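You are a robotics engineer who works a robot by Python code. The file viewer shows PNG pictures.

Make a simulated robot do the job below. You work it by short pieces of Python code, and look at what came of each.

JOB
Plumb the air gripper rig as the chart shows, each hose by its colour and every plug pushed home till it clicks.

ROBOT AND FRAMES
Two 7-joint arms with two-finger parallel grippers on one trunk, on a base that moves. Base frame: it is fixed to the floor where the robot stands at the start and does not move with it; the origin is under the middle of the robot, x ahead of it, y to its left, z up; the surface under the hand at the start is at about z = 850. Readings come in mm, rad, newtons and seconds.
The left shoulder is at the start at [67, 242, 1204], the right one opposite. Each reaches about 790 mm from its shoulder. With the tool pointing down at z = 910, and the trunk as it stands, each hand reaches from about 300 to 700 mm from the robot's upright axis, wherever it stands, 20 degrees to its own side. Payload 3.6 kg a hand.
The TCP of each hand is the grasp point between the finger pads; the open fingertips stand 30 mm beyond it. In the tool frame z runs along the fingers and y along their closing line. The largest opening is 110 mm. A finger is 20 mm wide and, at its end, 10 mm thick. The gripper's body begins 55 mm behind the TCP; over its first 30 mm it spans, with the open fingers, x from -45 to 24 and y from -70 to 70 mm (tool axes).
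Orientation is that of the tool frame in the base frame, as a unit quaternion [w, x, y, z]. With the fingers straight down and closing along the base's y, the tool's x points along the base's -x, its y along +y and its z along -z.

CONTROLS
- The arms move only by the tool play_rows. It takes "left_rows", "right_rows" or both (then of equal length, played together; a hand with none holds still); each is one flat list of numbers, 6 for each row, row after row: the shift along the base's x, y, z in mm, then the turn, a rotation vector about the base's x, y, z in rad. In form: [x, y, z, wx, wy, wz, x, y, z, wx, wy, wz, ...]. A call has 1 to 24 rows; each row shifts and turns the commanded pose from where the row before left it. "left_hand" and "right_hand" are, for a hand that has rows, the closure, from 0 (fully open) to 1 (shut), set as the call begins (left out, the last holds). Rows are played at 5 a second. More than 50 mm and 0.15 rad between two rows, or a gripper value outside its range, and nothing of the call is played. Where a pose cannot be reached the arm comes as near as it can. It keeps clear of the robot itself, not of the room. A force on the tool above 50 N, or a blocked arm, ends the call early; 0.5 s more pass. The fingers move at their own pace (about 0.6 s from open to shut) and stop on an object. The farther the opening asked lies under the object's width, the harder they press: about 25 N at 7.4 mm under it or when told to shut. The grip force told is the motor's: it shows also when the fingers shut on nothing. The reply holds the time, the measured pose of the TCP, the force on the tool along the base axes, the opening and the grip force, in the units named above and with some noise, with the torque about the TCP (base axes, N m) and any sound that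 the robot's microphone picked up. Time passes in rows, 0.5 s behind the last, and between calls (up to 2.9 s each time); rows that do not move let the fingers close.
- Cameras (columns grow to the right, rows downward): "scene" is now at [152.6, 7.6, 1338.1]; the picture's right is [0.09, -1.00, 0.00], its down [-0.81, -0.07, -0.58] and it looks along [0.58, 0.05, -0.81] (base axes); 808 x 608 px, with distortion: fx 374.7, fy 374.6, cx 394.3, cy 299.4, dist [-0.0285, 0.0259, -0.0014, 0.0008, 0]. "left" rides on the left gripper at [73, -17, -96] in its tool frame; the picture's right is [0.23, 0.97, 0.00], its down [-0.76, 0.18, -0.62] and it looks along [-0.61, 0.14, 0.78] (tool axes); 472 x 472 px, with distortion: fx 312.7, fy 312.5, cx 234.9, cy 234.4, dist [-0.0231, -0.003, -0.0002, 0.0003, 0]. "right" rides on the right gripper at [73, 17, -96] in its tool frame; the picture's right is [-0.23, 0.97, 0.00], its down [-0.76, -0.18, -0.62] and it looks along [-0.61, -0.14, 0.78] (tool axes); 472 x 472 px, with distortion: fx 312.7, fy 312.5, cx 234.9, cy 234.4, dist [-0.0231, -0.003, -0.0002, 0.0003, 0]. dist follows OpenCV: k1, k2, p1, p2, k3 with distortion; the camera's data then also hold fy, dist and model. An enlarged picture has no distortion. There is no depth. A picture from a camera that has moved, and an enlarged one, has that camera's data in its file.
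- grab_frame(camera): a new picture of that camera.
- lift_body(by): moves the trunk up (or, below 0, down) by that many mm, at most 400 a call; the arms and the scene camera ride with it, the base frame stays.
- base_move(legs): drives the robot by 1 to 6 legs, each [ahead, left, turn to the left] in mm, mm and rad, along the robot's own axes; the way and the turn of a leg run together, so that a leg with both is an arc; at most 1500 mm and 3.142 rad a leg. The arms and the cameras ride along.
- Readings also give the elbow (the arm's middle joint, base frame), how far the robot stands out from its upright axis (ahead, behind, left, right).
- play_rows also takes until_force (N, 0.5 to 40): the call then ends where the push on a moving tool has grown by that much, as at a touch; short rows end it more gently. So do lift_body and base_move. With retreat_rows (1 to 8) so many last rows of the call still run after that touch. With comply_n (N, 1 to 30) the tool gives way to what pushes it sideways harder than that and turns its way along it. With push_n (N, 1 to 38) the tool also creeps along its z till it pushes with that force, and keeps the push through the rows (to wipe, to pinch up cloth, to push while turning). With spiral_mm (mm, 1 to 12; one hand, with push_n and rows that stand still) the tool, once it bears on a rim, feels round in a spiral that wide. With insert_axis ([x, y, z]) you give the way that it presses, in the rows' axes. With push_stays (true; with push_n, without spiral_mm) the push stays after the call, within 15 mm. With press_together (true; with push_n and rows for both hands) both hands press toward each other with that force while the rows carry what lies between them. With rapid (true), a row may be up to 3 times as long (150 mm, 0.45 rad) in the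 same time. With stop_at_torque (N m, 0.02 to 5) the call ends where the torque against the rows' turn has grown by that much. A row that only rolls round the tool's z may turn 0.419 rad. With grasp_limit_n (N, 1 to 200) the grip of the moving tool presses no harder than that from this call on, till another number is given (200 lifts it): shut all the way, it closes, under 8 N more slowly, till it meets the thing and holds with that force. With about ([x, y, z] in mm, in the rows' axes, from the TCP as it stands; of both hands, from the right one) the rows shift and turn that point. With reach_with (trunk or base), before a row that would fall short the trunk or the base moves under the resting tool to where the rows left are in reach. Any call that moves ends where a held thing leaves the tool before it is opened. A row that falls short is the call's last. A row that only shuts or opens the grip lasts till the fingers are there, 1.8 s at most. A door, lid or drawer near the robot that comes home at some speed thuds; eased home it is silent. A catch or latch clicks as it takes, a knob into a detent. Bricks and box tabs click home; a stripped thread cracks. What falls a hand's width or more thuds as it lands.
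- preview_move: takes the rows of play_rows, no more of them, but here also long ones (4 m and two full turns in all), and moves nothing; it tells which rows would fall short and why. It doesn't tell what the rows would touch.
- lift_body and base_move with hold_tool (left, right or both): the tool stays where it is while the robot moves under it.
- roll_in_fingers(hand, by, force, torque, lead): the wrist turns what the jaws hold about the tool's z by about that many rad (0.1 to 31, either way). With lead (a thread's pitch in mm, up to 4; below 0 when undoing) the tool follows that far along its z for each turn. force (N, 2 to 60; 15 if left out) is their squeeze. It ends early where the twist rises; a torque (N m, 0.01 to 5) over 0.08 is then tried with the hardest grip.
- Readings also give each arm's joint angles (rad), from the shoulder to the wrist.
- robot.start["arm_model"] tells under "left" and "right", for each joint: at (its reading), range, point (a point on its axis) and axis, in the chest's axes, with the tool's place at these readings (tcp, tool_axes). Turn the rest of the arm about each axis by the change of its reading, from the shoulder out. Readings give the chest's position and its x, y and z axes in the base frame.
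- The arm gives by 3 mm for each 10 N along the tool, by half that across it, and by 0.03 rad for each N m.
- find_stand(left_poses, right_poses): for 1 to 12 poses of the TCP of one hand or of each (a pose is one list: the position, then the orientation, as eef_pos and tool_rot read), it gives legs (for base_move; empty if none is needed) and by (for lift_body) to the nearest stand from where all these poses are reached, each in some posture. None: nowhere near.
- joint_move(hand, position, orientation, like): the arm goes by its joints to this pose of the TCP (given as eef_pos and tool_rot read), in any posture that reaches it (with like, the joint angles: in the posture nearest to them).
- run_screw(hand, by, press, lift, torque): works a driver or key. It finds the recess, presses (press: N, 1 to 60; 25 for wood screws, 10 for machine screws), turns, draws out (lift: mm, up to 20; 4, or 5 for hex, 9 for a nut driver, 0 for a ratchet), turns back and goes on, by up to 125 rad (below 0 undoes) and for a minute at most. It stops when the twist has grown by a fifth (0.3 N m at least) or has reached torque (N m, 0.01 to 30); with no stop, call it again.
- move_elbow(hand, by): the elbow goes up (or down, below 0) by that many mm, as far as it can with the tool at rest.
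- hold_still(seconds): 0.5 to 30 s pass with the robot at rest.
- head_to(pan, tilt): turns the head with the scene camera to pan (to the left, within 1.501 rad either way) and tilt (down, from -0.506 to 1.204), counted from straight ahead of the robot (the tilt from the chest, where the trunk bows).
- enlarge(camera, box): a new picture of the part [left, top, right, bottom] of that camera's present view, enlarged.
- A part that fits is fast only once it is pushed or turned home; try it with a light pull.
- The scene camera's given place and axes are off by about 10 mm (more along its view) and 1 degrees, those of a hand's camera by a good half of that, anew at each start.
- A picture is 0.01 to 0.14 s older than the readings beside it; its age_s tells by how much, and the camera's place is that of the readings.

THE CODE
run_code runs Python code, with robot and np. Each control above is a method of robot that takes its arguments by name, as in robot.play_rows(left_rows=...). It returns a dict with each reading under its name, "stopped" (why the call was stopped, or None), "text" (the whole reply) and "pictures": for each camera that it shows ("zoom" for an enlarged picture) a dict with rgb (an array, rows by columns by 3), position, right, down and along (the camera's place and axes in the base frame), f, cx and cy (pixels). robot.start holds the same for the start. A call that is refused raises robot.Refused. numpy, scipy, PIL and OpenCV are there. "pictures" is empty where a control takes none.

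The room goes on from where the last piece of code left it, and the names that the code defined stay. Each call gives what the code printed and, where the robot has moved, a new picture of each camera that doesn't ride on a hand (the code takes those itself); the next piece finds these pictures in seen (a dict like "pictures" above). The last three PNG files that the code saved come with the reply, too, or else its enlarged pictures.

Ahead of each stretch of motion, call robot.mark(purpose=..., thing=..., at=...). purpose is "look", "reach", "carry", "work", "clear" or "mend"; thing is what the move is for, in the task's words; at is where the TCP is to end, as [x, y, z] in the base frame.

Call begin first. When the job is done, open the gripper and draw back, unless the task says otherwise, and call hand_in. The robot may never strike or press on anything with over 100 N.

Request:
begin()

```text
The code runs in /workdir/runs/start0.
time_s: 0.0
left_eef_pos: [408.9, 352.1, 1212.3]
left_tool_rot: [0.0, 0.0, 1.0, 0.0]
left_ft_force: [-0.4, -0.1, 1.0]
left_torque: [-0.01, -0.01, -0.01]
left_grip_width: 110.0
left_finger_force: 0.0
left_joint angles: [2.539, 1.121, -1.967, 1.841, 2.861, -2.318, 1.562]
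left_elbow: [183.3, 508.4, 1314.9]
right_eef_pos: [341.3, -67.8, 1309.4]
right_tool_rot: [-0.001, 0.0, 1.0, 0.0]
right_ft_force: [1.1, 0.1, -0.4]
right_torque: [-0.02, 0.02, -0.03]
right_grip_width: 110.1
right_finger_force: 0.0
right_joint angles: [2.452, 0.4, -1.478, 1.703, -1.649, 2.293, -2.543]
right_elbow: [285.2, -334.4, 1410.2]
trunk travel left (down, up): [-319.0, 444.0]
robot x, y, heading: [1.9, -1.0, -0.001]
stands out: [460.0, 270.0, 583.0, 397.0]
chest position: [46.7, -0.7, 1206.2]
chest axes: [[0.9914, 0.0, -0.1311], [0.0, 1.0, -0.0001], [0.1311, 0.0001, 0.9914]]
head pan, tilt: [0.091, 0.946]
at 0 s; pictures: scene
```

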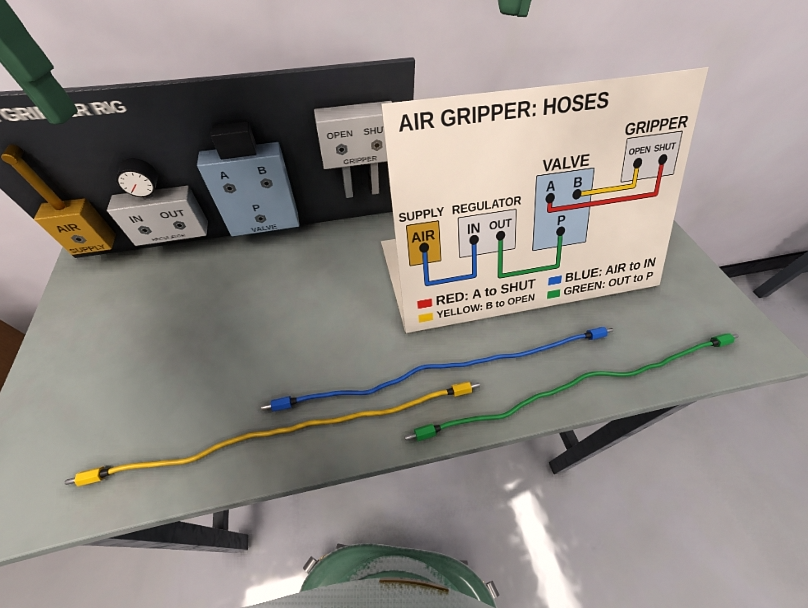

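```python
import json
print(robot.start.keys())
print(json.dumps(robot.start["arm_model"], default=lambda o: np.array(o).tolist()))
p=robot.start['pictures']['scene']
print({k:v for k,v in p.items() if k!='rgb'})
robot.enlarge(camera='scene', box=[380,60,720,340])
robot.enlarge(camera='scene', box=[0,80,210,280])
robot.enlarge(camera='scene', box=[190,80,400,280])
print([m for m in dir(robot) if not m.startswith('_')])
```

```text
dict_keys(['stopped', 'text', 'time_s', 'left_eef_pos', 'left_tool_rot', 'left_ft_force', 'left_torque', 'left_grip_width', 'left_finger_force', 'left_joint angles', 'left_elbow', 'right_eef_pos', 'right_tool_rot', 'right_ft_force', 'right_torque', 'right_grip_width', 'right_finger_force', 'right_joint angles', 'right_elbow', 'trunk travel left (down, up)', 'robot x, y, heading', 'stands out', 'chest position', 'chest axes', 'head pan, tilt', 'pictures', 'arm_model'])
{"left": {"at": [2.53963, 1.1198, -1.96629, 1.84185, 2.8599, -2.3178, 1.56277], "range": [[-1.15192, 2.96706], [-0.40143, 2.56563], [-2.56563, 2.56563], [0.03491, 2.51327], [-2.86234, 2.86234], [-2.86234, 2.86234], [-3.00197, 3.00197]], "point": [[19.4, 173.5, 0.2], [19.4, 241.6, 0.2], [42.5, 325.8, 33.9], [119.3, 510.6, 126.0], [196.3, 474.8, 172.3], [331.9, 351.7, 241.5], [339.2, 351.7, 187.0]], "axis": [[0.0, -1.0, -0.0001], [-0.8245, -0.0001, 0.5659], [-0.2467, -0.8999, -0.3595], [0.5647, 0.168, -0.808], [-0.6928, 0.6286, -0.3534], [-0.9242, -0.0081, 0.3819], [-0.1315, -0.0002, 0.9913]], "slides": [false, false, false, false, false, false, false], "tcp": [356.9, 351.7, 53.2], "tool_axes": [[-0.9913, -0.0013, -0.1315], [-0.0013, 1.0, 0.0], [0.1315, 0.0002, -0.9913]]}, "right": {"at": [2.45201, 0.39951, -1.47812, 1.70257, -1.64916, 2.29406, -2.54225], "range": [[-1.15192, 2.96706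], [-0.40143, 2.56563], [-2.56563, 2.56563], [0.03491, 2.51327], [-2.86234, 2.86234], [-2.86234, 2.86234], [-3.00197, 3.00197]], "point": [[19.4, -173.8, 0.2], [19.4, -241.9, 0.2], [74.3, -278.3, 66.7], [207.3, -336.5, 232.4], [233.8, -255.7, 278.5], [252.6, -67.6, 329.6], [259.8, -67.6, 275.1]], "axis": [[0.0, -1.0, -0.0001], [0.7718, 0.0001, -0.6358], [0.5858, -0.389, 0.711], [-0.7914, -0.0854, 0.6053], [0.0962, 0.9604, 0.2613], [-0.4194, 0.715, -0.5594], [0.1305, 0.0005, -0.9914]], "slides": [false, false, false, false, false, false, false], "tcp": [277.4, -67.5, 141.3], "tool_axes": [[-0.9914, -0.0005, -0.1305], [-0.0005, 1.0, 0.0004], [0.1305, 0.0005, -0.9914]]}}
{'position': array([ 152.6,    7.6, 1338.1]), 'right': array([ 9.110e-02, -9.958e-01,  1.000e-04]), 'down': array([-0.8081, -0.074 , -0.5844]), 'along': array([ 0.582 ,  0.0532, -0.8114]), 'f': 374.7, 'cx': 394.3, 'cy': 299.4, 'fy': 374.6, 'dist': array([-0.0285,  0.0259, -0.0014,  0.0008,  0.    ]), 'model': 'radial', 'age_s': 0.121}
['Refused', 'start']
at 0 s; pictures: 002_zoom.png, 003_zoom.png, 004_zoom.png
```

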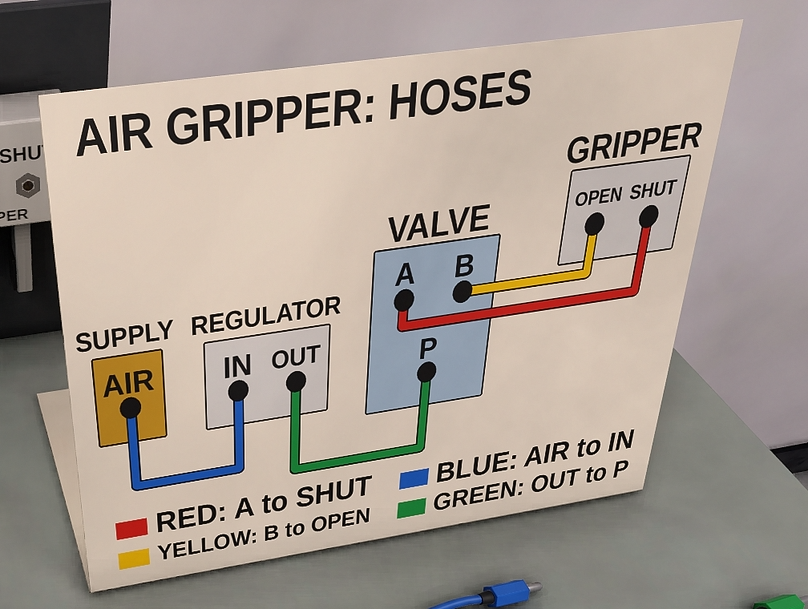

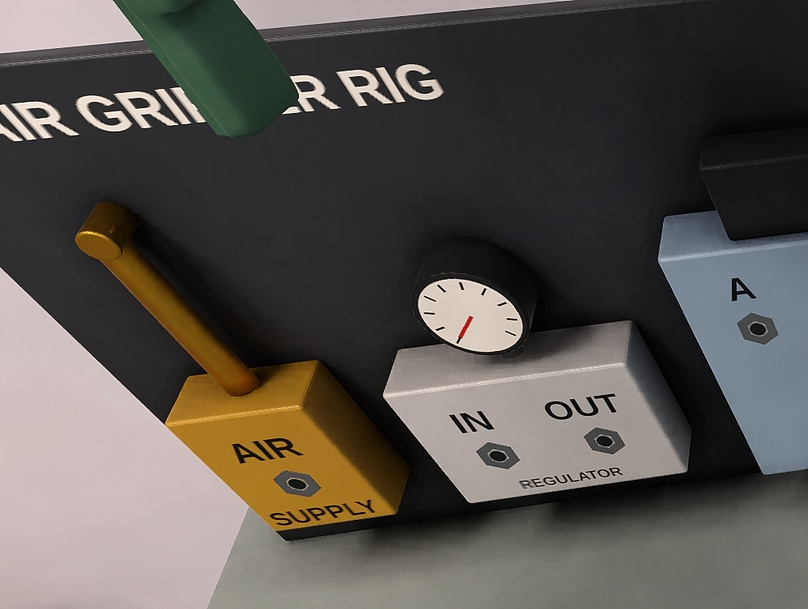

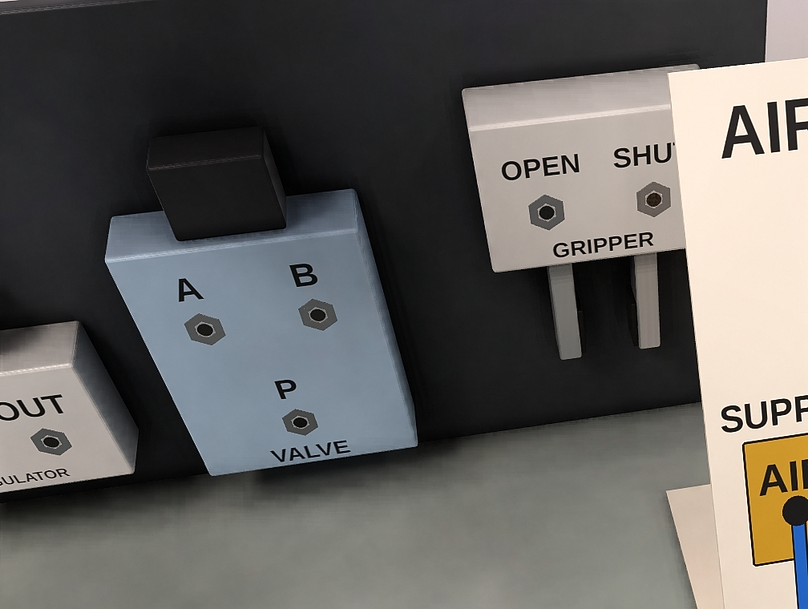

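```python
from PIL import Image
import cv2
def save(p,name):
    Image.fromarray(np.asarray(p['rgb']).astype(np.uint8)).save(name)
S0=robot.start['pictures']['scene']
L0=robot.grab_frame(camera='left')['pictures']['left']
R0=robot.grab_frame(camera='right')['pictures']['right']
save(L0,'L0.png');save(R0,'R0.png')
robot.mark(purpose='look',thing='red hose',at=[408.9,352.1,1212.3])
r=robot.head_to(pan=0.7,tilt=0.85)
print(r['text'])
```

```text
time_s: 1.4
left_eef_pos: [408.9, 352.1, 1212.3]
left_tool_rot: [0.0, 0.0, 1.0, 0.0]
left_ft_force: [0.4, -0.6, 0.0]
left_torque: [0.0, 0.0, 0.0]
left_grip_width: 110.0
left_finger_force: 0.0
left_joint angles: [2.539, 1.121, -1.967, 1.841, 2.861, -2.318, 1.562]
left_elbow: [183.3, 508.4, 1314.9]
right_eef_pos: [341.3, -67.8, 1309.4]
right_tool_rot: [-0.001, 0.0, 1.0, 0.0]
right_ft_force: [0.2, -0.2, 0.4]
right_torque: [-0.01, -0.03, 0.01]
right_grip_width: 110.1
right_finger_force: 0.1
right_joint angles: [2.452, 0.4, -1.478, 1.703, -1.649, 2.293, -2.543]
right_elbow: [285.2, -334.4, 1410.2]
trunk travel left (down, up): [-319.0, 444.0]
robot x, y, heading: [1.9, -1.0, -0.001]
stands out: [460.0, 270.0, 583.0, 397.0]
chest position: [46.7, -0.7, 1206.2]
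chest axes: [[0.9914, 0.0, -0.1311], [0.0, 1.0, -0.0001], [0.1311, 0.0001, 0.9914]]
head pan, tilt: [0.7, 0.85]
at 1 s; pictures: scene, L0.png, R0.png
```

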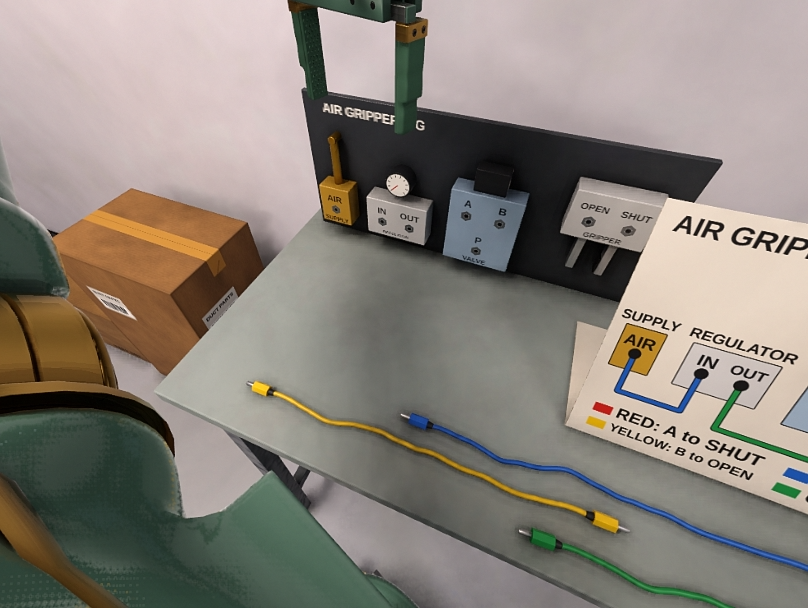

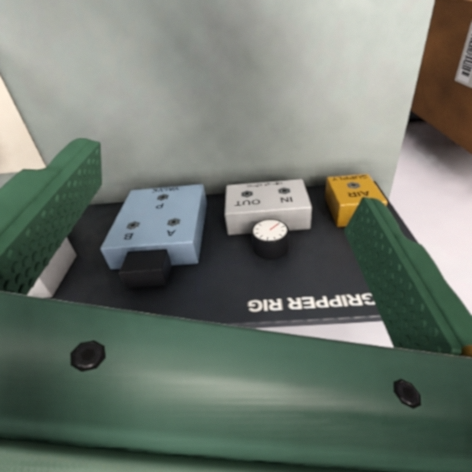

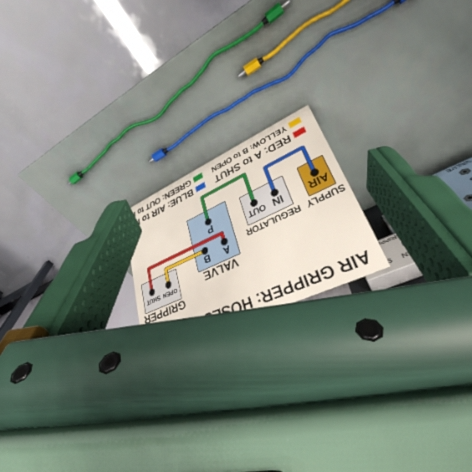

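```python
S1=seen['scene']
robot.mark(purpose='look',thing='red hose',at=[408.9,352.1,1212.3])
r=robot.head_to(pan=-0.5,tilt=0.8)
print({k:v for k,v in S1.items() if k!='rgb'})
print({k:v for k,v in L0.items() if k!='rgb'})
print({k:v for k,v in R0.items() if k!='rgb'})
```

```text
{'position': array([ 138.6,   57. , 1346.2]), 'right': array([ 6.443e-01, -7.647e-01, -2.000e-04]), 'down': array([-0.5751, -0.4844, -0.6593]), 'along': array([ 0.5041,  0.4249, -0.7519]), 'f': 374.7, 'cx': 394.3, 'cy': 299.4, 'fy': 374.6, 'dist': array([-0.0285,  0.0259, -0.0014,  0.0008,  0.    ]), 'model': 'radial', 'age_s': 0.098}
{'position': array([ 335.1,  333.9, 1306.1]), 'right': array([-0.2285,  0.9735, -0.0014]), 'down': array([0.7606, 0.1793, 0.624 ]), 'along': array([ 0.6077,  0.1414, -0.7815]), 'f': 312.7, 'cx': 234.9, 'cy': 234.4, 'fy': 312.5, 'dist': array([-0.0231, -0.003 , -0.0002,  0.0003,  0.    ]), 'model': 'radial', 'age_s': 0.13}
{'position': array([ 269.2,  -51.3, 1406.2]), 'right': array([2.266e-01, 9.740e-01, 5.000e-04]), 'down': array([ 0.7621, -0.1777,  0.6225]), 'along': array([ 0.6065, -0.1407, -0.7826]), 'f': 312.7, 'cx': 234.9, 'cy': 234.4, 'fy': 312.5, 'dist': array([-0.0231, -0.003 , -0.0002,  0.0003,  0.    ]), 'model': 'radial', 'age_s': 0.108}
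at 3 s; pictures: scene
```

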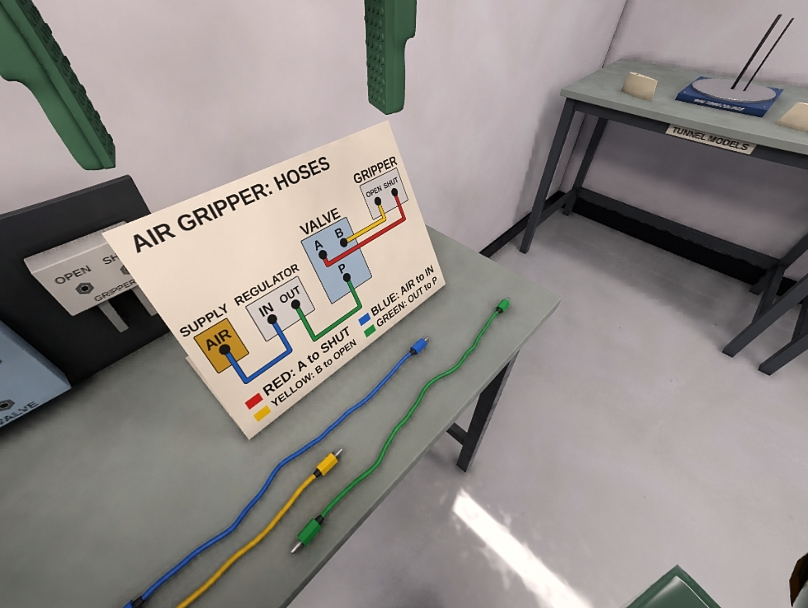

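```python
S2=seen['scene']
def ray(p,u,v):
    K=np.array([[p['f'],0,p['cx']],[0,p.get('fy',p['f']),p['cy']],[0,0,1.]])
    d=p.get('dist',None)
    if d is None: d=np.zeros(5)
    xy=cv2.undistortPoints(np.array([[[u,v]]],float),K,np.array(d,float))[0,0]
    r=xy[0]*np.array(p['right'])+xy[1]*np.array(p['down'])+np.array(p['along'])
    return np.array(p['position'],float), r/np.linalg.norm(r)
def proj(p,X):
    X=np.atleast_2d(np.array(X,float))-np.array(p['position'])
    c=np.stack([X@np.array(p['right']),X@np.array(p['down']),X@np.array(p['along'])],1)
    K=np.array([[p['f'],0,p['cx']],[0,p.get('fy',p['f']),p['cy']],[0,0,1.]])
    d=p.get('dist',None)
    if d is None: d=np.zeros(5)
    return cv2.projectPoints(c,np.zeros(3),np.zeros(3),K,np.array(d,float))[0][:,0]
def onz(p,u,v,z):
    o,r=ray(p,u,v); return o+r*(z-o[2])/r[2]
def tri(obs):
    A=np.zeros((3,3));b=np.zeros(3);rs=[]
    for p,u,v in obs:
        o,r=ray(p,u,v);M=np.eye(3)-np.outer(r,r);A+=M;b+=M@o;rs.append((o,M))
    X=np.linalg.solve(A,b)
    return X,[round(float(np.linalg.norm(M@(X-o))),1) for o,M in rs]
np.set_printoptions(precision=1,suppress=True)
ports={'AIR':[(S0,78.5,239),(S1,335.5,209),(L0,353,185)],
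'IN':[(S0,145,230),(S1,382,221),(L0,284,190)],
'OUT':[(S0,179.5,225),(S1,409,228),(L0,247,193.5)],
'A':[(S0,230,188),(S1,466,216),(L0,173.5,221.5)],
'B':[(S0,266,183.5),(S1,499,224),(L0,133,225)],
'P':[(S0,261,218.5),(S1,476,250.5),(L0,163,197)],
'OPEN':[(S0,342,149),(S1,588,221),(S2,85,288)],
'SHUT':[(S0,377,145),(S1,628,231)]}
for k,o in ports.items(): print(k,*tri(o))
print('chart BL',*tri([(S0,406,333),(S1,566,425),(S2,250,438),(R0,310,105)]), onz(S0,406,333,850))
print('chart BR',onz(S0,660,285,850),onz(S2,445,288,850))
print('chart TL',*tri([(S0,383,102),(S1,669,198),(S2,103,231),(R0,389,266)]))
print('chart TR',*tri([(S0,708,68),(S2,388,121)]))
print('chart base back',onz(S0,381,241,850),onz(S1,577,322,850))
print('table',onz(S1,156,393,850),onz(S2,561,298,850),onz(S0,0,562,850),onz(S0,808,378,850),onz(S0,683,234,850),onz(S2,430,226,850),onz(S1,322,209,850))
print('green plug', *tri([(S0,426,432),(S1,543,540),(S2,310,531),(R0,275,13)]))
print('yellow plug', *tri([(S0,462,389),(S1,605,523),(S2,327,464),(R0,252,67)]))
print('blue plug', *tri([(S0,598,333),(S2,419,346),(R0,159,155)]))
print('green plug2', *tri([(S0,724,341),(S2,503,305),(R0,76,178)]))
```

```text
AIR [519.  537.2 921.9] [2.1, 9.6, 11.6]
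IN [553.3 448.8 915.6] [2.1, 9.6, 11.3]
OUT [572.7 399.6 912.5] [2.2, 9.5, 10.5]
A [606.9 305.  965.3] [3.3, 8.1, 8.6]
B [624.4 251.8 964.9] [3.3, 7.6, 7.1]
P [616.7 278.9 896.5] [2.7, 8.5, 8.9]
OPEN [ 574.8  114.7 1065.8] [2.0, 1.7, 1.7]
SHUT [ 610.1   72.8 1052.3] [0.2, 0.2]
chart BL [431.   21.1 877.9] [7.0, 8.1, 6.8, 17.2] [442.1  16.3 850. ]
chart BR [ 571.8 -397.1  850. ] [ 558.3 -376.7  850. ]
chart TL [ 552.    59.5 1140.5] [3.6, 5.8, 4.5, 9.8]
chart TR [ 625.  -292.  1153.1] [0.1, 0.1]
chart base back [630.2  75.4 850. ] [630.   70.1 850. ]
table [108.7 485.7 850. ] [ 431.4 -552.9  850. ] [123.5 423.2 850. ] [ 420.1 -543.3  850. ] [ 698.9 -477.7  850. ] [ 745.6 -461.6  850. ] [572.8 634.8 850. ]
green plug [294.7 -13.1 874. ] [7.1, 8.1, 8.5, 16.8]
yellow plug [354.8 -57.7 873.1] [7.0, 8.8, 8.4, 17.0]
blue plug [ 470.1 -260.2  850.7] [12.4, 6.2, 16.0]
green plug2 [ 479.  -447.9  844. ] [13.7, 5.7, 18.6]
at 3 s; pictures: none, as the robot has not moved
```

```python
z=robot.enlarge(camera='scene', box=[540,0,808,200])
robot.mark(purpose='look',thing='red hose',at=[341.3,-67.8,1309.4])
r=robot.head_to(pan=-1.25,tilt=0.55)
```

```text
at 5 s; pictures: scene, 011_zoom.png
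```

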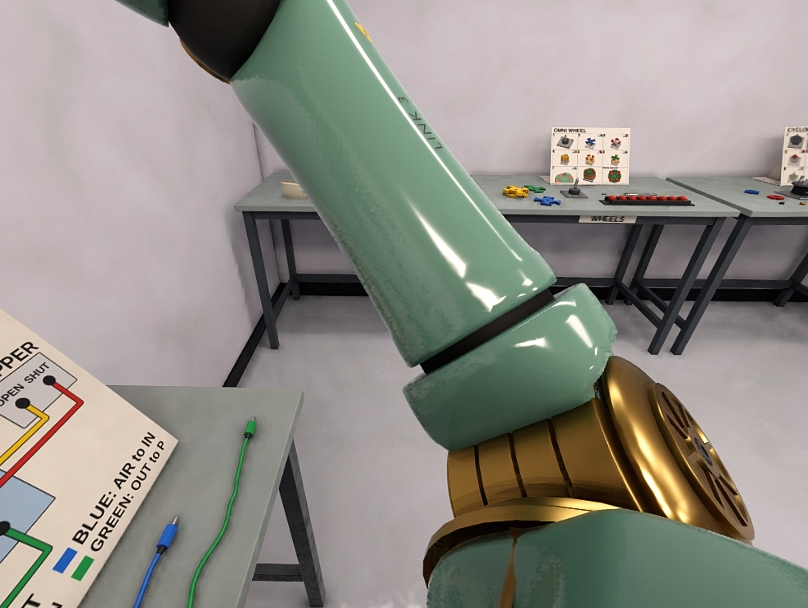

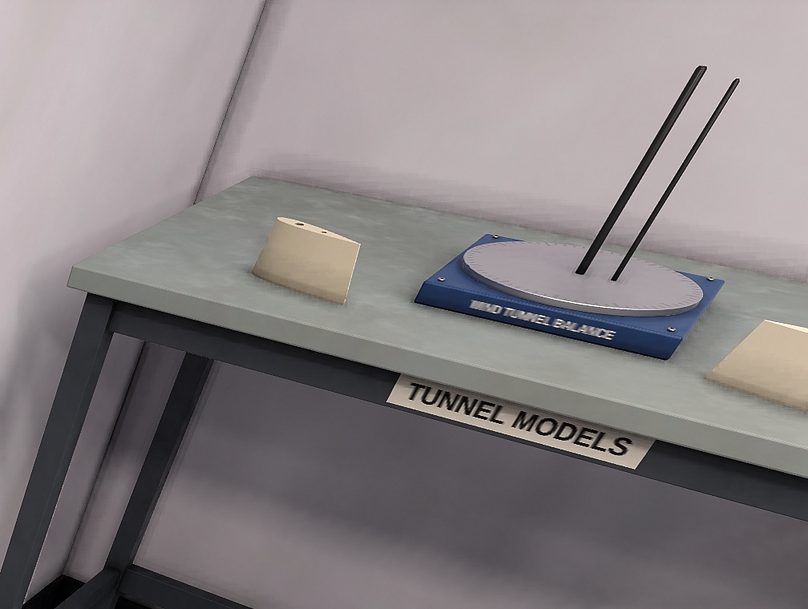

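```python
S3=seen['scene']
robot.mark(purpose='look',thing='red hose behind the chart',at=[590,-130,1300])
r=robot.head_to(pan=0.2,tilt=0.8)
d=np.array([590-341.3,-130+67.8,-9])/6
rows=list(np.tile(np.r_[d,0,0,0],6))
print(robot.preview_move(right_rows=rows)['text'])
r=robot.play_rows(right_rows=rows)
print(r['text'])
R1=robot.grab_frame(camera='right')['pictures']['right']
save(R1,'R1.png')
```

```text
right hand would fall short: row 4, 5, 6 (row 4: joint 7 at its end (1 is at the shoulder); short by 31.0 mm and 0.017 rad; the last pose is in reach with the trunk moved by 50.0 mm; with reach_with the robot looks for a place from which the rows are in reach)
time_s: 8.2
left_eef_pos: [408.7, 352.2, 1212.6]
left_tool_rot: [0.0, 0.0, 1.0, 0.0]
left_ft_force: [-0.2, 0.3, 0.1]
left_torque: [-0.04, 0.01, -0.01]
left_grip_width: 110.0
left_finger_force: 0.1
left_joint angles: [2.539, 1.119, -1.967, 1.841, 2.861, -2.318, 1.562]
left_elbow: [180.4, 510.5, 1313.6]
right_eef_pos: [477.4, -104.3, 1305.3]
right_tool_rot: [0.003, 0.005, 1.0, 0.006]
right_ft_force: [0.7, 0.1, 0.5]
right_torque: [0.0, -0.04, 0.01]
right_grip_width: 110.1
right_finger_force: 0.1
right_joint angles: [2.543, 0.295, -1.957, 1.251, -1.534, 2.152, -3.012]
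right_elbow: [279.0, -306.4, 1422.2]
right hand out of reach, approached as far as the arm can: row 4 (row 4: joint 7 at its end (1 is at the shoulder); short by 31.0 mm and 0.017 rad)
right joints allow a turn about the tool's z of: [6.109, 0.0]
trunk travel left (down, up): [-319.0, 444.0]
robot x, y, heading: [1.9, -1.0, -0.001]
stands out: [530.0, 270.0, 583.0, 383.0]
chest position: [46.4, -0.7, 1206.3]
chest axes: [[0.9914, 0.0, -0.1308], [0.0, 1.0, -0.0002], [0.1308, 0.0002, 0.9914]]
head pan, tilt: [0.199, 0.801]
at 8 s; pictures: scene, R1.png
```

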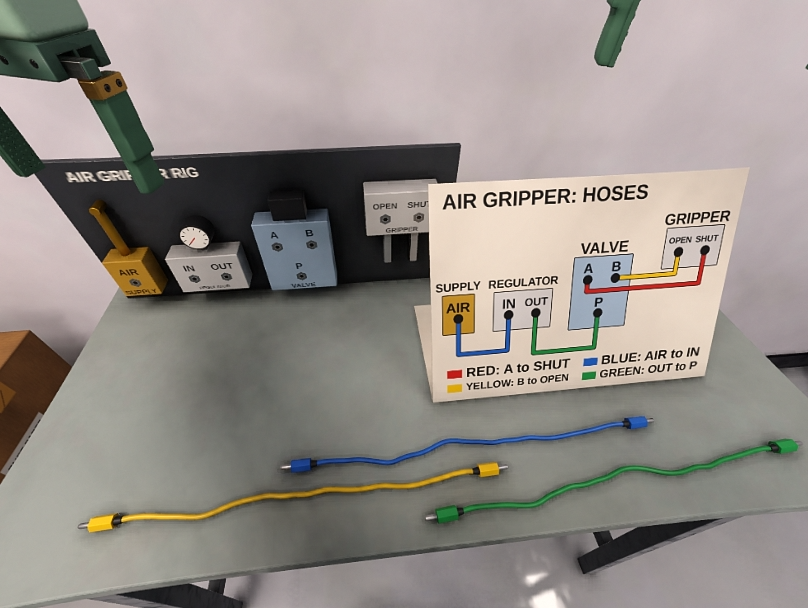

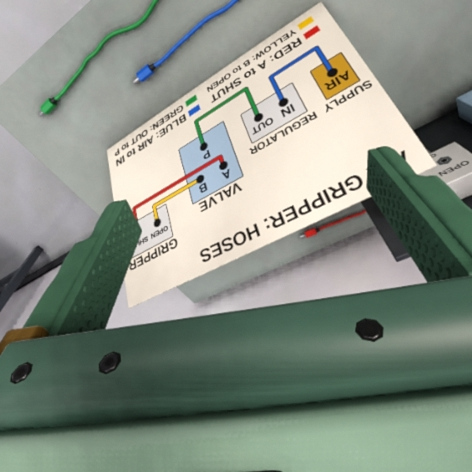

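```python
S4=seen['scene']
z=robot.enlarge(camera='right', box=[270,150,430,310])
ZR1=z['pictures']['zoom']
print({k:v for k,v in ZR1.items() if k!='rgb'}, ZR1['rgb'].shape)
print(onz(R1,311,232,858),onz(R1,365,211,855))
print('table back',onz(R1,195,303,850),onz(R1,385,238,850))
print('panel corner',onz(R1,398,261,1150))
```

```text
{'position': array([ 403.5,  -87.3, 1400.8]), 'right': array([0.2, 1. , 0. ]), 'down': array([ 0.8, -0.2,  0.6]), 'along': array([ 0.6, -0.1, -0.8]), 'f': 910.4, 'cx': -102.2, 'cy': 248.7, 'age_s': 0.116} (472, 472, 3)
[865.3 -17.1 858. ] [838.7 101.  855. ]
table back [1044.5 -347.6  850. ] [932.6 149.9 850. ]
panel corner [ 683.2   37.2 1150. ]
at 8 s; pictures: 019_zoom.png
```

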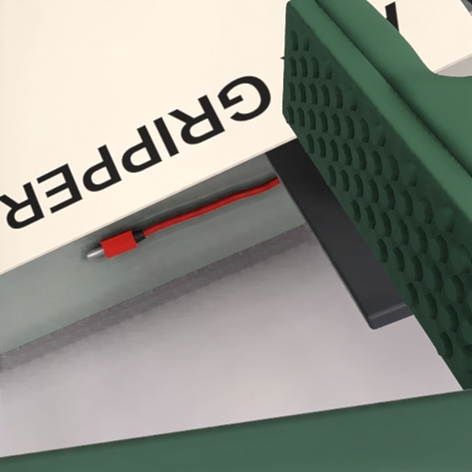

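```python
def zoom(cam,box):
    return robot.enlarge(camera=cam, box=[int(b) for b in box])['pictures']['zoom']
Z4a=zoom('scene',[410,445,530,535])
Z4b=zoom('scene',[60,485,160,560])
Z4c=zoom('scene',[340,165,460,270])
for z in (Z4a,Z4b,Z4c): print({k:v for k,v in z.items() if k!='rgb'}, z['rgb'].shape)
```

```text
{'position': array([ 160.2,   18.3, 1350.8]), 'right': array([ 0.2, -1. ,  0. ]), 'down': array([-0.7, -0.1, -0.7]), 'along': array([ 0.7,  0.1, -0.7]), 'f': 2490.6, 'cx': -103.0, 'cy': -973.3, 'age_s': 0.096} (609, 808, 3)
{'position': array([ 160.2,   18.3, 1350.8]), 'right': array([ 0.2, -1. ,  0. ]), 'down': array([-0.7, -0.1, -0.7]), 'along': array([ 0.7,  0.1, -0.7]), 'f': 2993.1, 'cx': 2690.1, 'cy': -1493.4, 'age_s': 0.096} (609, 808, 3)
{'position': array([ 160.2,   18.3, 1350.8]), 'right': array([ 0.2, -1. ,  0. ]), 'down': array([-0.7, -0.1, -0.7]), 'along': array([ 0.7,  0.1, -0.7]), 'f': 2166.1, 'cx': 371.1, 'cy': 778.9, 'age_s': 0.096} (609, 808, 3)
at 8 s; pictures: 020_zoom.png, 021_zoom.png, 022_zoom.png
```

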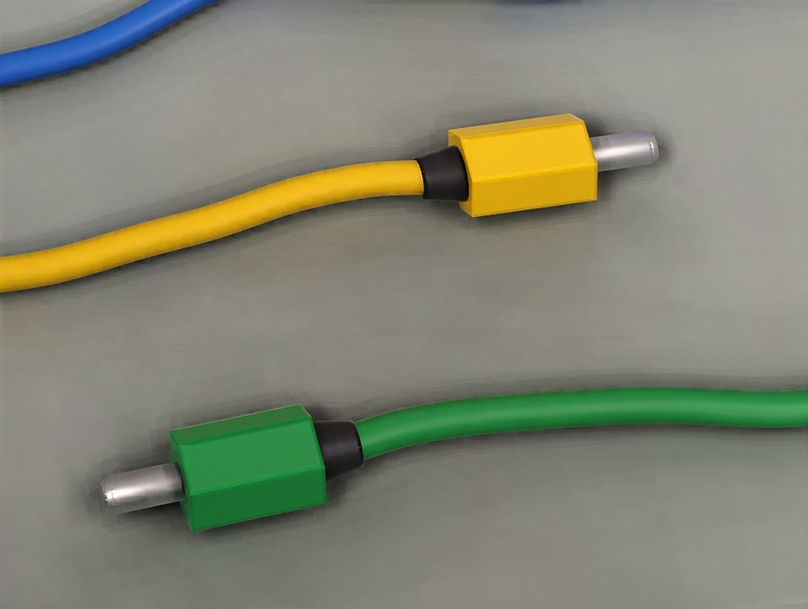

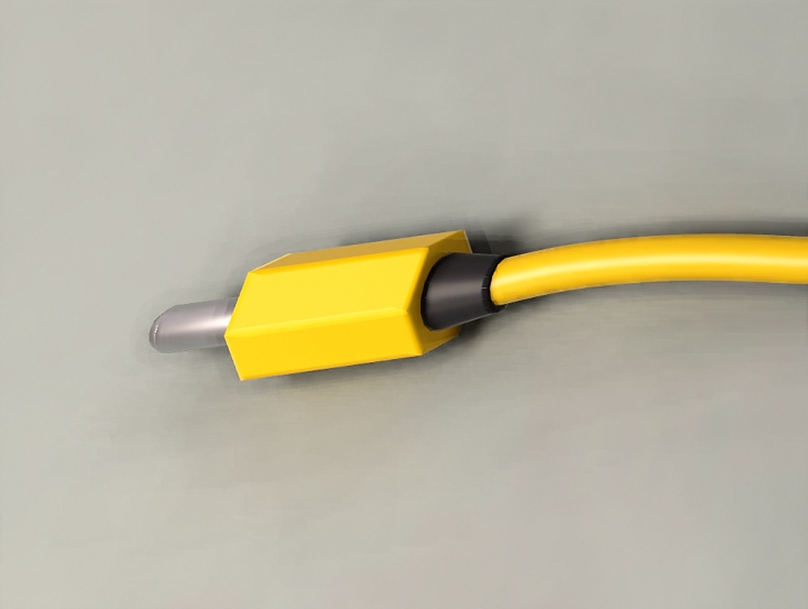

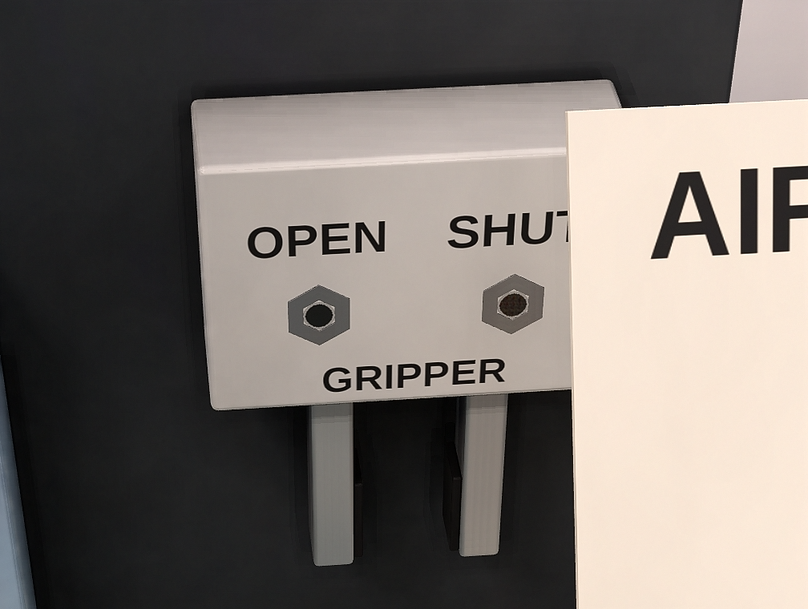

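```python
Z4d=zoom('scene',[95,220,255,320])
Z4e=zoom('scene',[235,180,365,300])
Z4f=zoom('scene',[400,280,540,410])
print(onz(Z4a,178,482,866),onz(Z4a,323,447,866),onz(Z4a,100,494,858),onz(Z4a,360,442,858))
print(onz(Z4a,460,160,866),onz(Z4a,592,145,866),onz(Z4a,659,147,858),onz(Z4a,422,178,858))
print(onz(Z4a,172,432,858),onz(Z4a,192,530,858))
```

```text
[286.5  -5.9 866. ] [296.9 -30.  866. ] [284.    6.9 858. ] [301.3 -37.2 858. ]
[350.7 -51.3 866. ] [358.4 -75.7 866. ] [363.8 -89.8 858. ] [349.  -45.5 858. ]
[296.3  -4.2 858. ] [281.7  -9.5 858. ]
at 8 s; pictures: 023_zoom.png, 024_zoom.png, 025_zoom.png
```

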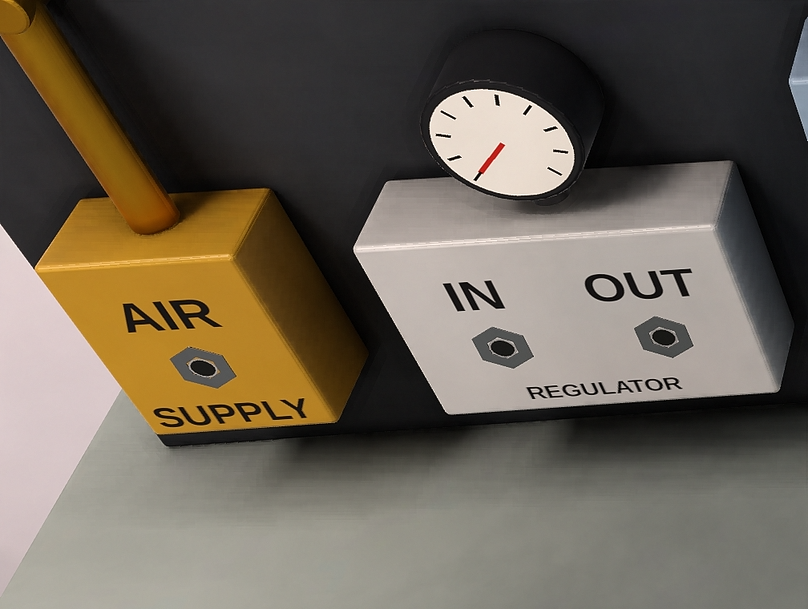

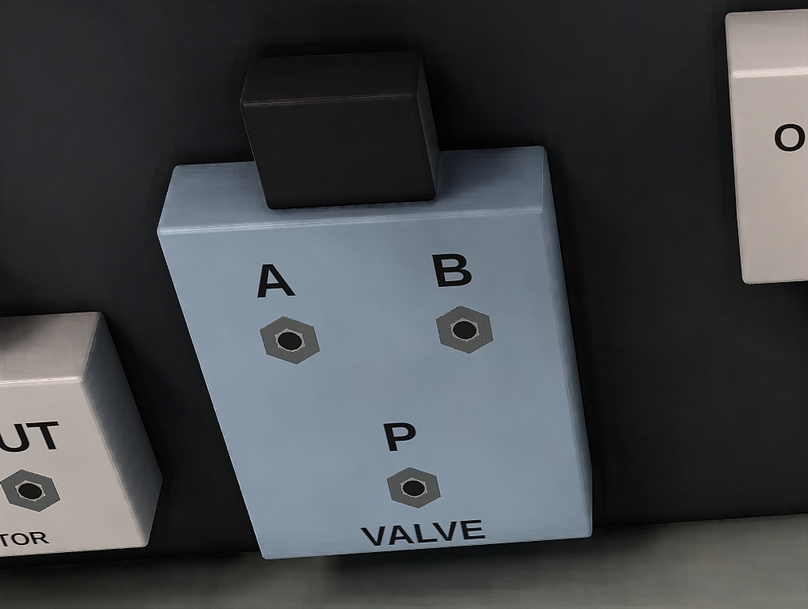

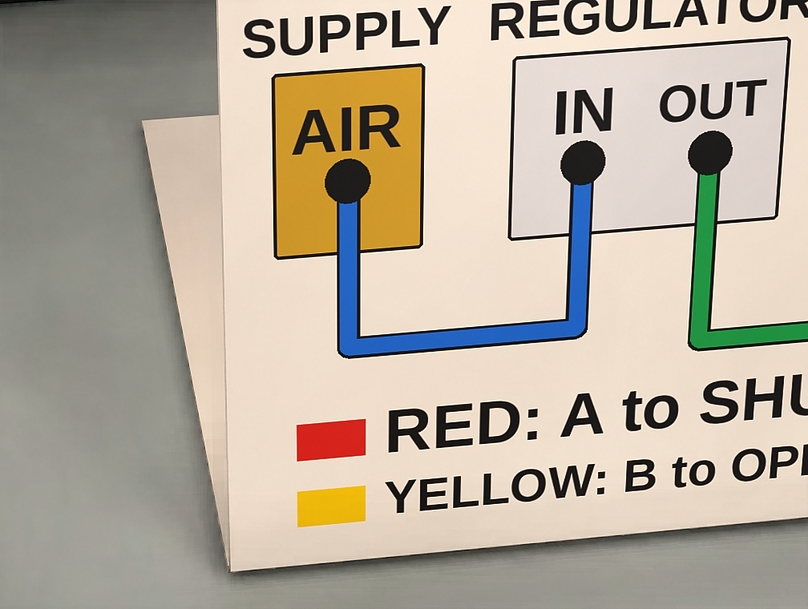

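```python
L1=robot.grab_frame(camera='left')['pictures']['left']
ZL1a=zoom('left',[100,150,240,290])
ZL1b=zoom('left',[230,120,390,280])
ZR1b=zoom('right',[130,40,350,260])
```

```text
at 8 s; pictures: 027_zoom.png, 028_zoom.png, 029_zoom.png
```

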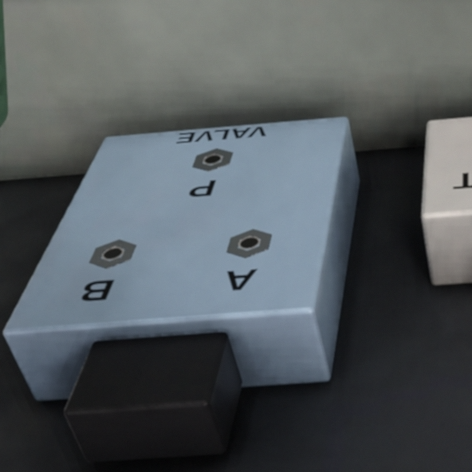

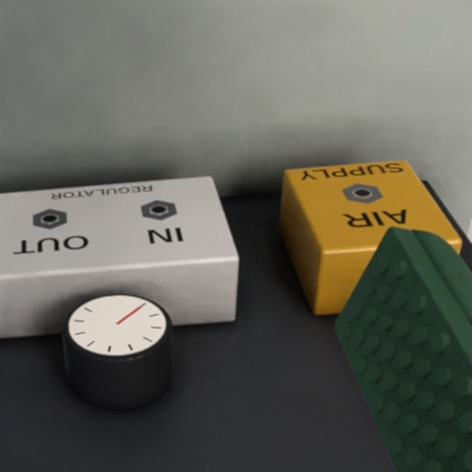

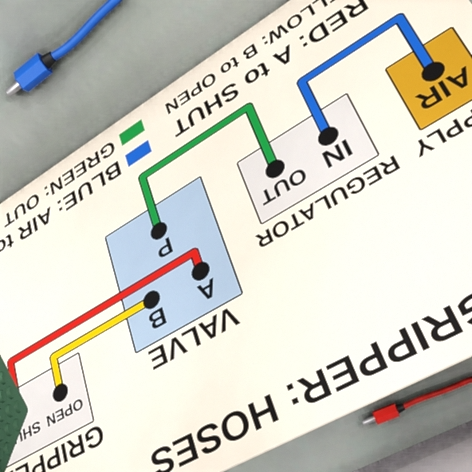

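```python
from scipy.spatial.transform import Rotation as Rot
from scipy.optimize import least_squares
def blob(p,u,v,r,iters=4):
    g=np.asarray(p['rgb']).astype(float).max(2)
    for _ in range(iters):
        x0,x1=int(round(u-r-1)),int(round(u+r+2));y0,y1=int(round(v-r-1)),int(round(v+r+2))
        x0=max(x0,0);y0=max(y0,0)
        w=g[y0:y1,x0:x1];Y,X=np.mgrid[y0:y0+w.shape[0],x0:x0+w.shape[1]]
        m=(X-u)**2+(Y-v)**2<=r*r
        lo=w[m].min();hi=np.percentile(w[m],75)
        wt=np.clip((lo+0.6*(hi-lo))-w,0,None)*m
        if wt.sum()==0: break
        wt=np.minimum(wt,0.4*(hi-lo))
        u=(wt*X).sum()/wt.sum();v=(wt*Y).sum()/wt.sum()
    return u,v
OBS=[]  # (cam,pic,name,u,v,sigma_px)
def add(cam,p,d,r=None,s=0.5):
    for k,(u,v) in d.items():
        if r: u,v=blob(p,u,v,r)
        OBS.append((cam,p,k,u,v,s))
add('scene',S0,dict(AIR=(78.5,239),IN=(145,230),OUT=(179.5,225),A=(230,188),B=(266,183.5),P=(261,218.5),OPEN=(342,149),SHUT=(377,145)),3.5,.5)
add('scene',S0,dict(cAIR=(424,247),cIN=(474,240),cOUT=(500,236),cA=(550,198),cB=(577,193),cP=(560,231),cOPEN=(637,163),cSHUT=(662,159)),6.5,.5)
add('scene',S1,dict(AIR=(335.5,209),IN=(382,221),OUT=(409,228),A=(466,216),B=(499,224),P=(476,250.5),OPEN=(588,221),SHUT=(628,231)),3.5,.5)
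add('scene',S1,dict(cAIR=(635,353),cIN=(702,373),cOUT=(741,385)),7.5,.5)
add('scene',S2,dict(OPEN=(85,288)),4,.5)
add('scene',S2,dict(cAIR=(225,349),cIN=(272,319),cOUT=(296,304),cA=(323,255),cB=(344,242),cP=(347,277),cOPEN=(378,201),cSHUT=(395,192)),6.5,.5)
add('scene',S3,dict(cOPEN=(23,403),cSHUT=(50,381)),7.5,.5)
add('scene',S4,dict(cAIR=(459,318),cIN=(509,314),cOUT=(535,312),cA=(588,280),cB=(615,277),cP=(597,312),cOPEN=(679,251),cSHUT=(705,250)),6.5,.5)
add('scene',Z4c,dict(OPEN=(319,315),SHUT=(513,305)),17,1)
add('scene',Z4d,dict(AIR=(202,367),IN=(502,347),OUT=(663,337)),15,1)
add('scene',Z4e,dict(A=(289,341),B=(464,329),P=(413,488)),15,1)
add('left',ZL1a,dict(A=(249,242),B=(113,253),P=(212,159)),10,1)
add('left',ZL1b,dict(AIR=(362,193),IN=(159,209),OUT=(49,218)),8,1)
add('right',ZR1b,dict(cAIR=(434,71),cIN=(328,135),cOUT=(275,168),cA=(201,270),cB=(151,299),cP=(158,230),cOPEN=(60,391)),12,1)
add('right',R0,dict(cAIR=(315,172),cIN=(274,192),cOUT=(253,202),cA=(224,241),cB=(205,250),cP=(208,221),cOPEN=(168,285),cSHUT=(152,292)),5,.5)
add('right',R1,dict(OPEN=(443,160)),4,.7)
add('scene',S0,dict(cBL=(406,333),cTL=(383,102),cTR=(708,68),cBR=(660,285)),None,1)
add('scene',Z4f,dict(cBL=(232,572)),None,2)
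add('scene',Z4c,dict(cTL=(567,111)),None,2)
add('scene',S4,dict(cTR=(749,168),cBR=(705,376)),None,1)
add('scene',S2,dict(cBL=(250,438),cTL=(103,231),cTR=(388,121),cBR=(445,288)),None,1)
add('right',R0,dict(cBL=(310,105),cTL=(389,266)),None,1)
add('right',R1,dict(cBL=(321,2),cTR=(130,307),cBR=(106,150)),None,1)
def camR(p): return np.stack([p['right'],p['down'],p['along']],1)
CAL={c:np.zeros(6) for c in('scene','left','right')}
def corr(cam,p,c=None):
    c=CAL[cam] if c is None else c
    R=camR(p); q=dict(p); R2=R@Rot.from_rotvec(c[:3]).as_matrix()
    q['position']=np.array(p['position'])+R@c[3:]
    q['right'],q['down'],q['along']=R2[:,0],R2[:,1],R2[:,2]
    return q
PTS={}
def BA(extra=None,verbose=True):
    names=sorted({o[2] for o in OBS})
    X0=[]
    for n in names:
        X0.append(PTS[n] if n in PTS else tri([(corr(o[0],o[1]),o[3],o[4]) for o in OBS if o[2]==n])[0])
    cams=['scene','left','right']
    pre=[]
    for cam,p,n,u,v,s in OBS:
        R=camR(p);o,r=ray(p,u,v);rc=np.linalg.solve(R,r);rc=rc/rc[2]
        pre.append((cams.index(cam),R,o,names.index(n),rc[:2],p['f']/s))
    sig=np.array([[.012,.012,.012,6,6,10],[.007,.007,.007,3.5,3.5,5],[.007,.007,.007,3.5,3.5,5]])
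    def f(x):
        C=x[:18].reshape(3,6);P=x[18:].reshape(-1,3);res=[]
        dR=[Rot.from_rotvec(c[:3]).as_matrix() for c in C]
        for ci,R,o,ni,xy,w in pre:
            c=dR[ci].T@(np.linalg.solve(R,P[ni]-o)-C[ci,3:])
            res+=list((c[:2]/c[2]-xy)*min(w,1000))
        res+=list((C/sig).ravel())
        if extra: res+=list(extra(dict(zip(names,P))))
        return np.array(res)
    x0=np.r_[np.concatenate([CAL[c] for c in cams]),np.ravel(X0)]
    s=least_squares(f,x0,loss='soft_l1',f_scale=2,x_scale='jac')
    for i,c in enumerate(cams): CAL[c]=s.x[6*i:6*i+6]
    for n,P in zip(names,s.x[18:].reshape(-1,3)): PTS[n]=P
    r=f(s.x)
    if verbose:
        for c in cams: print(c,np.degrees(CAL[c][:3]).round(2),CAL[c][3:])
        print('rms',np.sqrt((r[:2*len(pre)]**2).mean()))
        for i,o in enumerate(OBS):
            if np.hypot(*r[2*i:2*i+2])>3: print('out',i,o[0],o[2],r[2*i:2*i+2])
    return s
PN=['AIR','IN','OUT','A','B','P','OPEN','SHUT']
def extra(P):
    Q=np.array([P[n][:2] for n in PN]);d=Q[0]-Q[-1];d/=np.linalg.norm(d);nrm=np.array([d[1],-d[0]])
    return list(((Q-Q[0])@nrm)[1:-1]/3)+[(P['cBL'][2]-851)/3,(P['cBR'][2]-851)/3,(P['IN'][2]-P['OUT'][2])/.3,(P['A'][2]-P['B'][2])/.3,(P['OPEN'][2]-P['SHUT'][2])/.3,(P['cTL'][2]-P['cTR'][2])/1,(P['cBL'][2]-P['cBR'][2])/1]
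s=BA(extra)
for k,v in PTS.items(): print(k,v)
```

```text
scene [-0.2 -0.6 -0.9] [-9.  -4.5 15.8]
left [-0.  -0.2  0.2] [-0.7 -0.9  9.8]
right [ 0.3  0.2 -0.3] [-4.3 -1.6  0.1]
rms 0.5004986564869759
out 87 scene cBR [ 0.8 -3.9]
A [590.1 310.1 974.2]
AIR [513.7 541.1 918.8]
B [607.2 259.1 974.2]
IN [543.6 450.6 919.1]
OPEN [ 644.8  147.5 1013.6]
OUT [560.1 401.3 919.1]
P [599. 285. 909.]
SHUT [ 661.    98.1 1013.6]
cA [ 590.7 -147.4  996.8]
cAIR [514.5  16.1 960.7]
cB [ 603.4 -185.3  996.9]
cBL [444.9  30.8 851.2]
cBR [ 577.3 -368.9  851.2]
cIN [536.7 -50.3 960.8]
cOPEN [ 645.2 -263.1 1022.7]
cOUT [548.8 -86.8 960.5]
cP [ 573.8 -173.9  954.3]
cSHUT [ 657.  -299.2 1023. ]
cTL [ 589.3   78.4 1111.5]
cTR [ 719.5 -320.2 1111.5]
at 8 s; pictures: none, as the robot has not moved
```

```python
TH=np.radians(18.4)
U=np.array([np.cos(TH),np.sin(TH),0]);V=np.array([-np.sin(TH),np.cos(TH),0]);Z=np.array([0,0,1.])
def uv(X): X=np.array(X,float);return np.array([X@U,X@V,X[2]])
def xyz(u,v,z): return u*U+v*V+z*Z
def C(cam,p): return corr(cam,p)
for k in PN+['cBL','cBR','cTL','cTR']: print(k,uv(PTS[k]))
s0,s1,s2,s3,s4=[C('scene',p) for p in (S0,S1,S2,S3,S4)]
print('table FL',uv(onz(s1,156,393,850)),'FR',uv(onz(s2,561,298,850)),uv(onz(s3,303,391,850)),'left edge',uv(onz(s1,322,209,850)))
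r1=C('right',R1);zr=C('right',ZR1)
print('table back',uv(onz(r1,195,303,850)),uv(onz(zr,305,225,850)),uv(onz(zr,0,357,850)))
print('chart base back',uv(onz(C('scene',Z4f),142,121,851)))
print('red tip',uv(onz(zr,86,255,858)),'body',uv(onz(zr,104,249,858)),uv(onz(zr,134,238,858)),'hose',uv(onz(zr,278,181,853)))
print('panel bottom', uv(onz(C('scene',Z4d),165,445,850)),uv(onz(C('scene',Z4e),800,514,850)))
def onu(p,a,b,u0):
    o,r=ray(p,a,b);return o+r*(u0-o@U)/(r@U)
up=uv(onz(C('scene',Z4e),800,514,850))[0]
print('panel TR',uv(onu(s4,460,145,up)),uv(onu(s1,722,161,up)),uv(onu(zr,372,328,up+10)),'TL',uv(onu(s1,303,91,up)))
for n,(a,b) in dict(yL=(103,523),yR=(488,470),bL=(300,465),bR=(635,423),gL=(447,514),gR=(783,446)).items(): print(n,uv(onz(s4,a,b,858)))
print('wall foot',uv(onz(s2,480,255,0)),uv(onz(s3,240,385,0)),uv(onz(s3,275,315,0)),uv(onz(s4,790,370,0)))
print('table legs',uv(onz(s2,463,470,0)),uv(onz(s0,558,473,0)),uv(onz(s1,303,503,0)))
print('side table legs',uv(onz(s2,524,252,0)),uv(onz(s3,275,348,0)),uv(onz(s3,655,353,0)))
print('box',uv(onz(s1,165,375,0)))
```

```text
AIR [658.2 351.3 918.8]
IN [658.  256.  919.1]
OUT [658.1 203.9 919.1]
A [657.8 107.9 974.2]
B [657.9  54.2 974.2]
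P [658.3  81.3 909. ]
OPEN [ 658.4  -63.6 1013.6]
SHUT [ 658.2 -115.6 1013.6]
cBL [ 431.9 -111.3  851.2]
cBR [ 431.3 -532.3  851.2]
cTL [ 583.9 -111.6 1111.5]
cTR [ 581.6 -530.9 1111.5]
table FL [255.  430.7 850. ] FR [ 256.4 -652.5  850. ] [ 252.9 -649.3  850. ] left edge [730.1 433.2 850. ]
table back [ 874.6 -654.8  850. ] [ 875.1 -162.6  850. ] [ 876.6 -425.5  850. ]
chart base back [ 622.8 -110.5  851. ]
red tip [ 806. -315.  858.] body [ 808.  -300.9  858. ] [ 810.3 -277.3  858. ] hose [ 821.4 -168.1  853. ]
panel bottom [695.4 410.3 850. ] [694.5 -50.9 850. ]
panel TR [ 694.5 -176.7 1108.4] [ 694.5 -175.8 1109.7] [ 704.5 -177.3 1106.8] TL [ 694.5  406.  1106.1]
yL [316.6 291.5 858. ]
yR [ 328.6 -162.1  858. ]
bL [358.8  72.7 858. ]
bR [ 368.2 -380.2  858. ]
gL [ 285.1 -101.   858. ]
gR [ 320.4 -551.9  858. ]
wall foot [  935.6 -1613.      0. ] [  870.2 -1511.3     0. ] [  872.6 -2147.4     0. ] [  874.6 -1778.9     0. ]
table legs [ 297.1 -600.7    0. ] [ 288.  -614.5    0. ] [313.7 405.    0. ]
side table legs [  771.3 -1810.9     0. ] [  776.3 -1811.      0. ] [-1405.1 -1817.6     0. ]
box [ 497.1 1168.2    0. ]
at 8 s; pictures: none, as the robot has not moved
```

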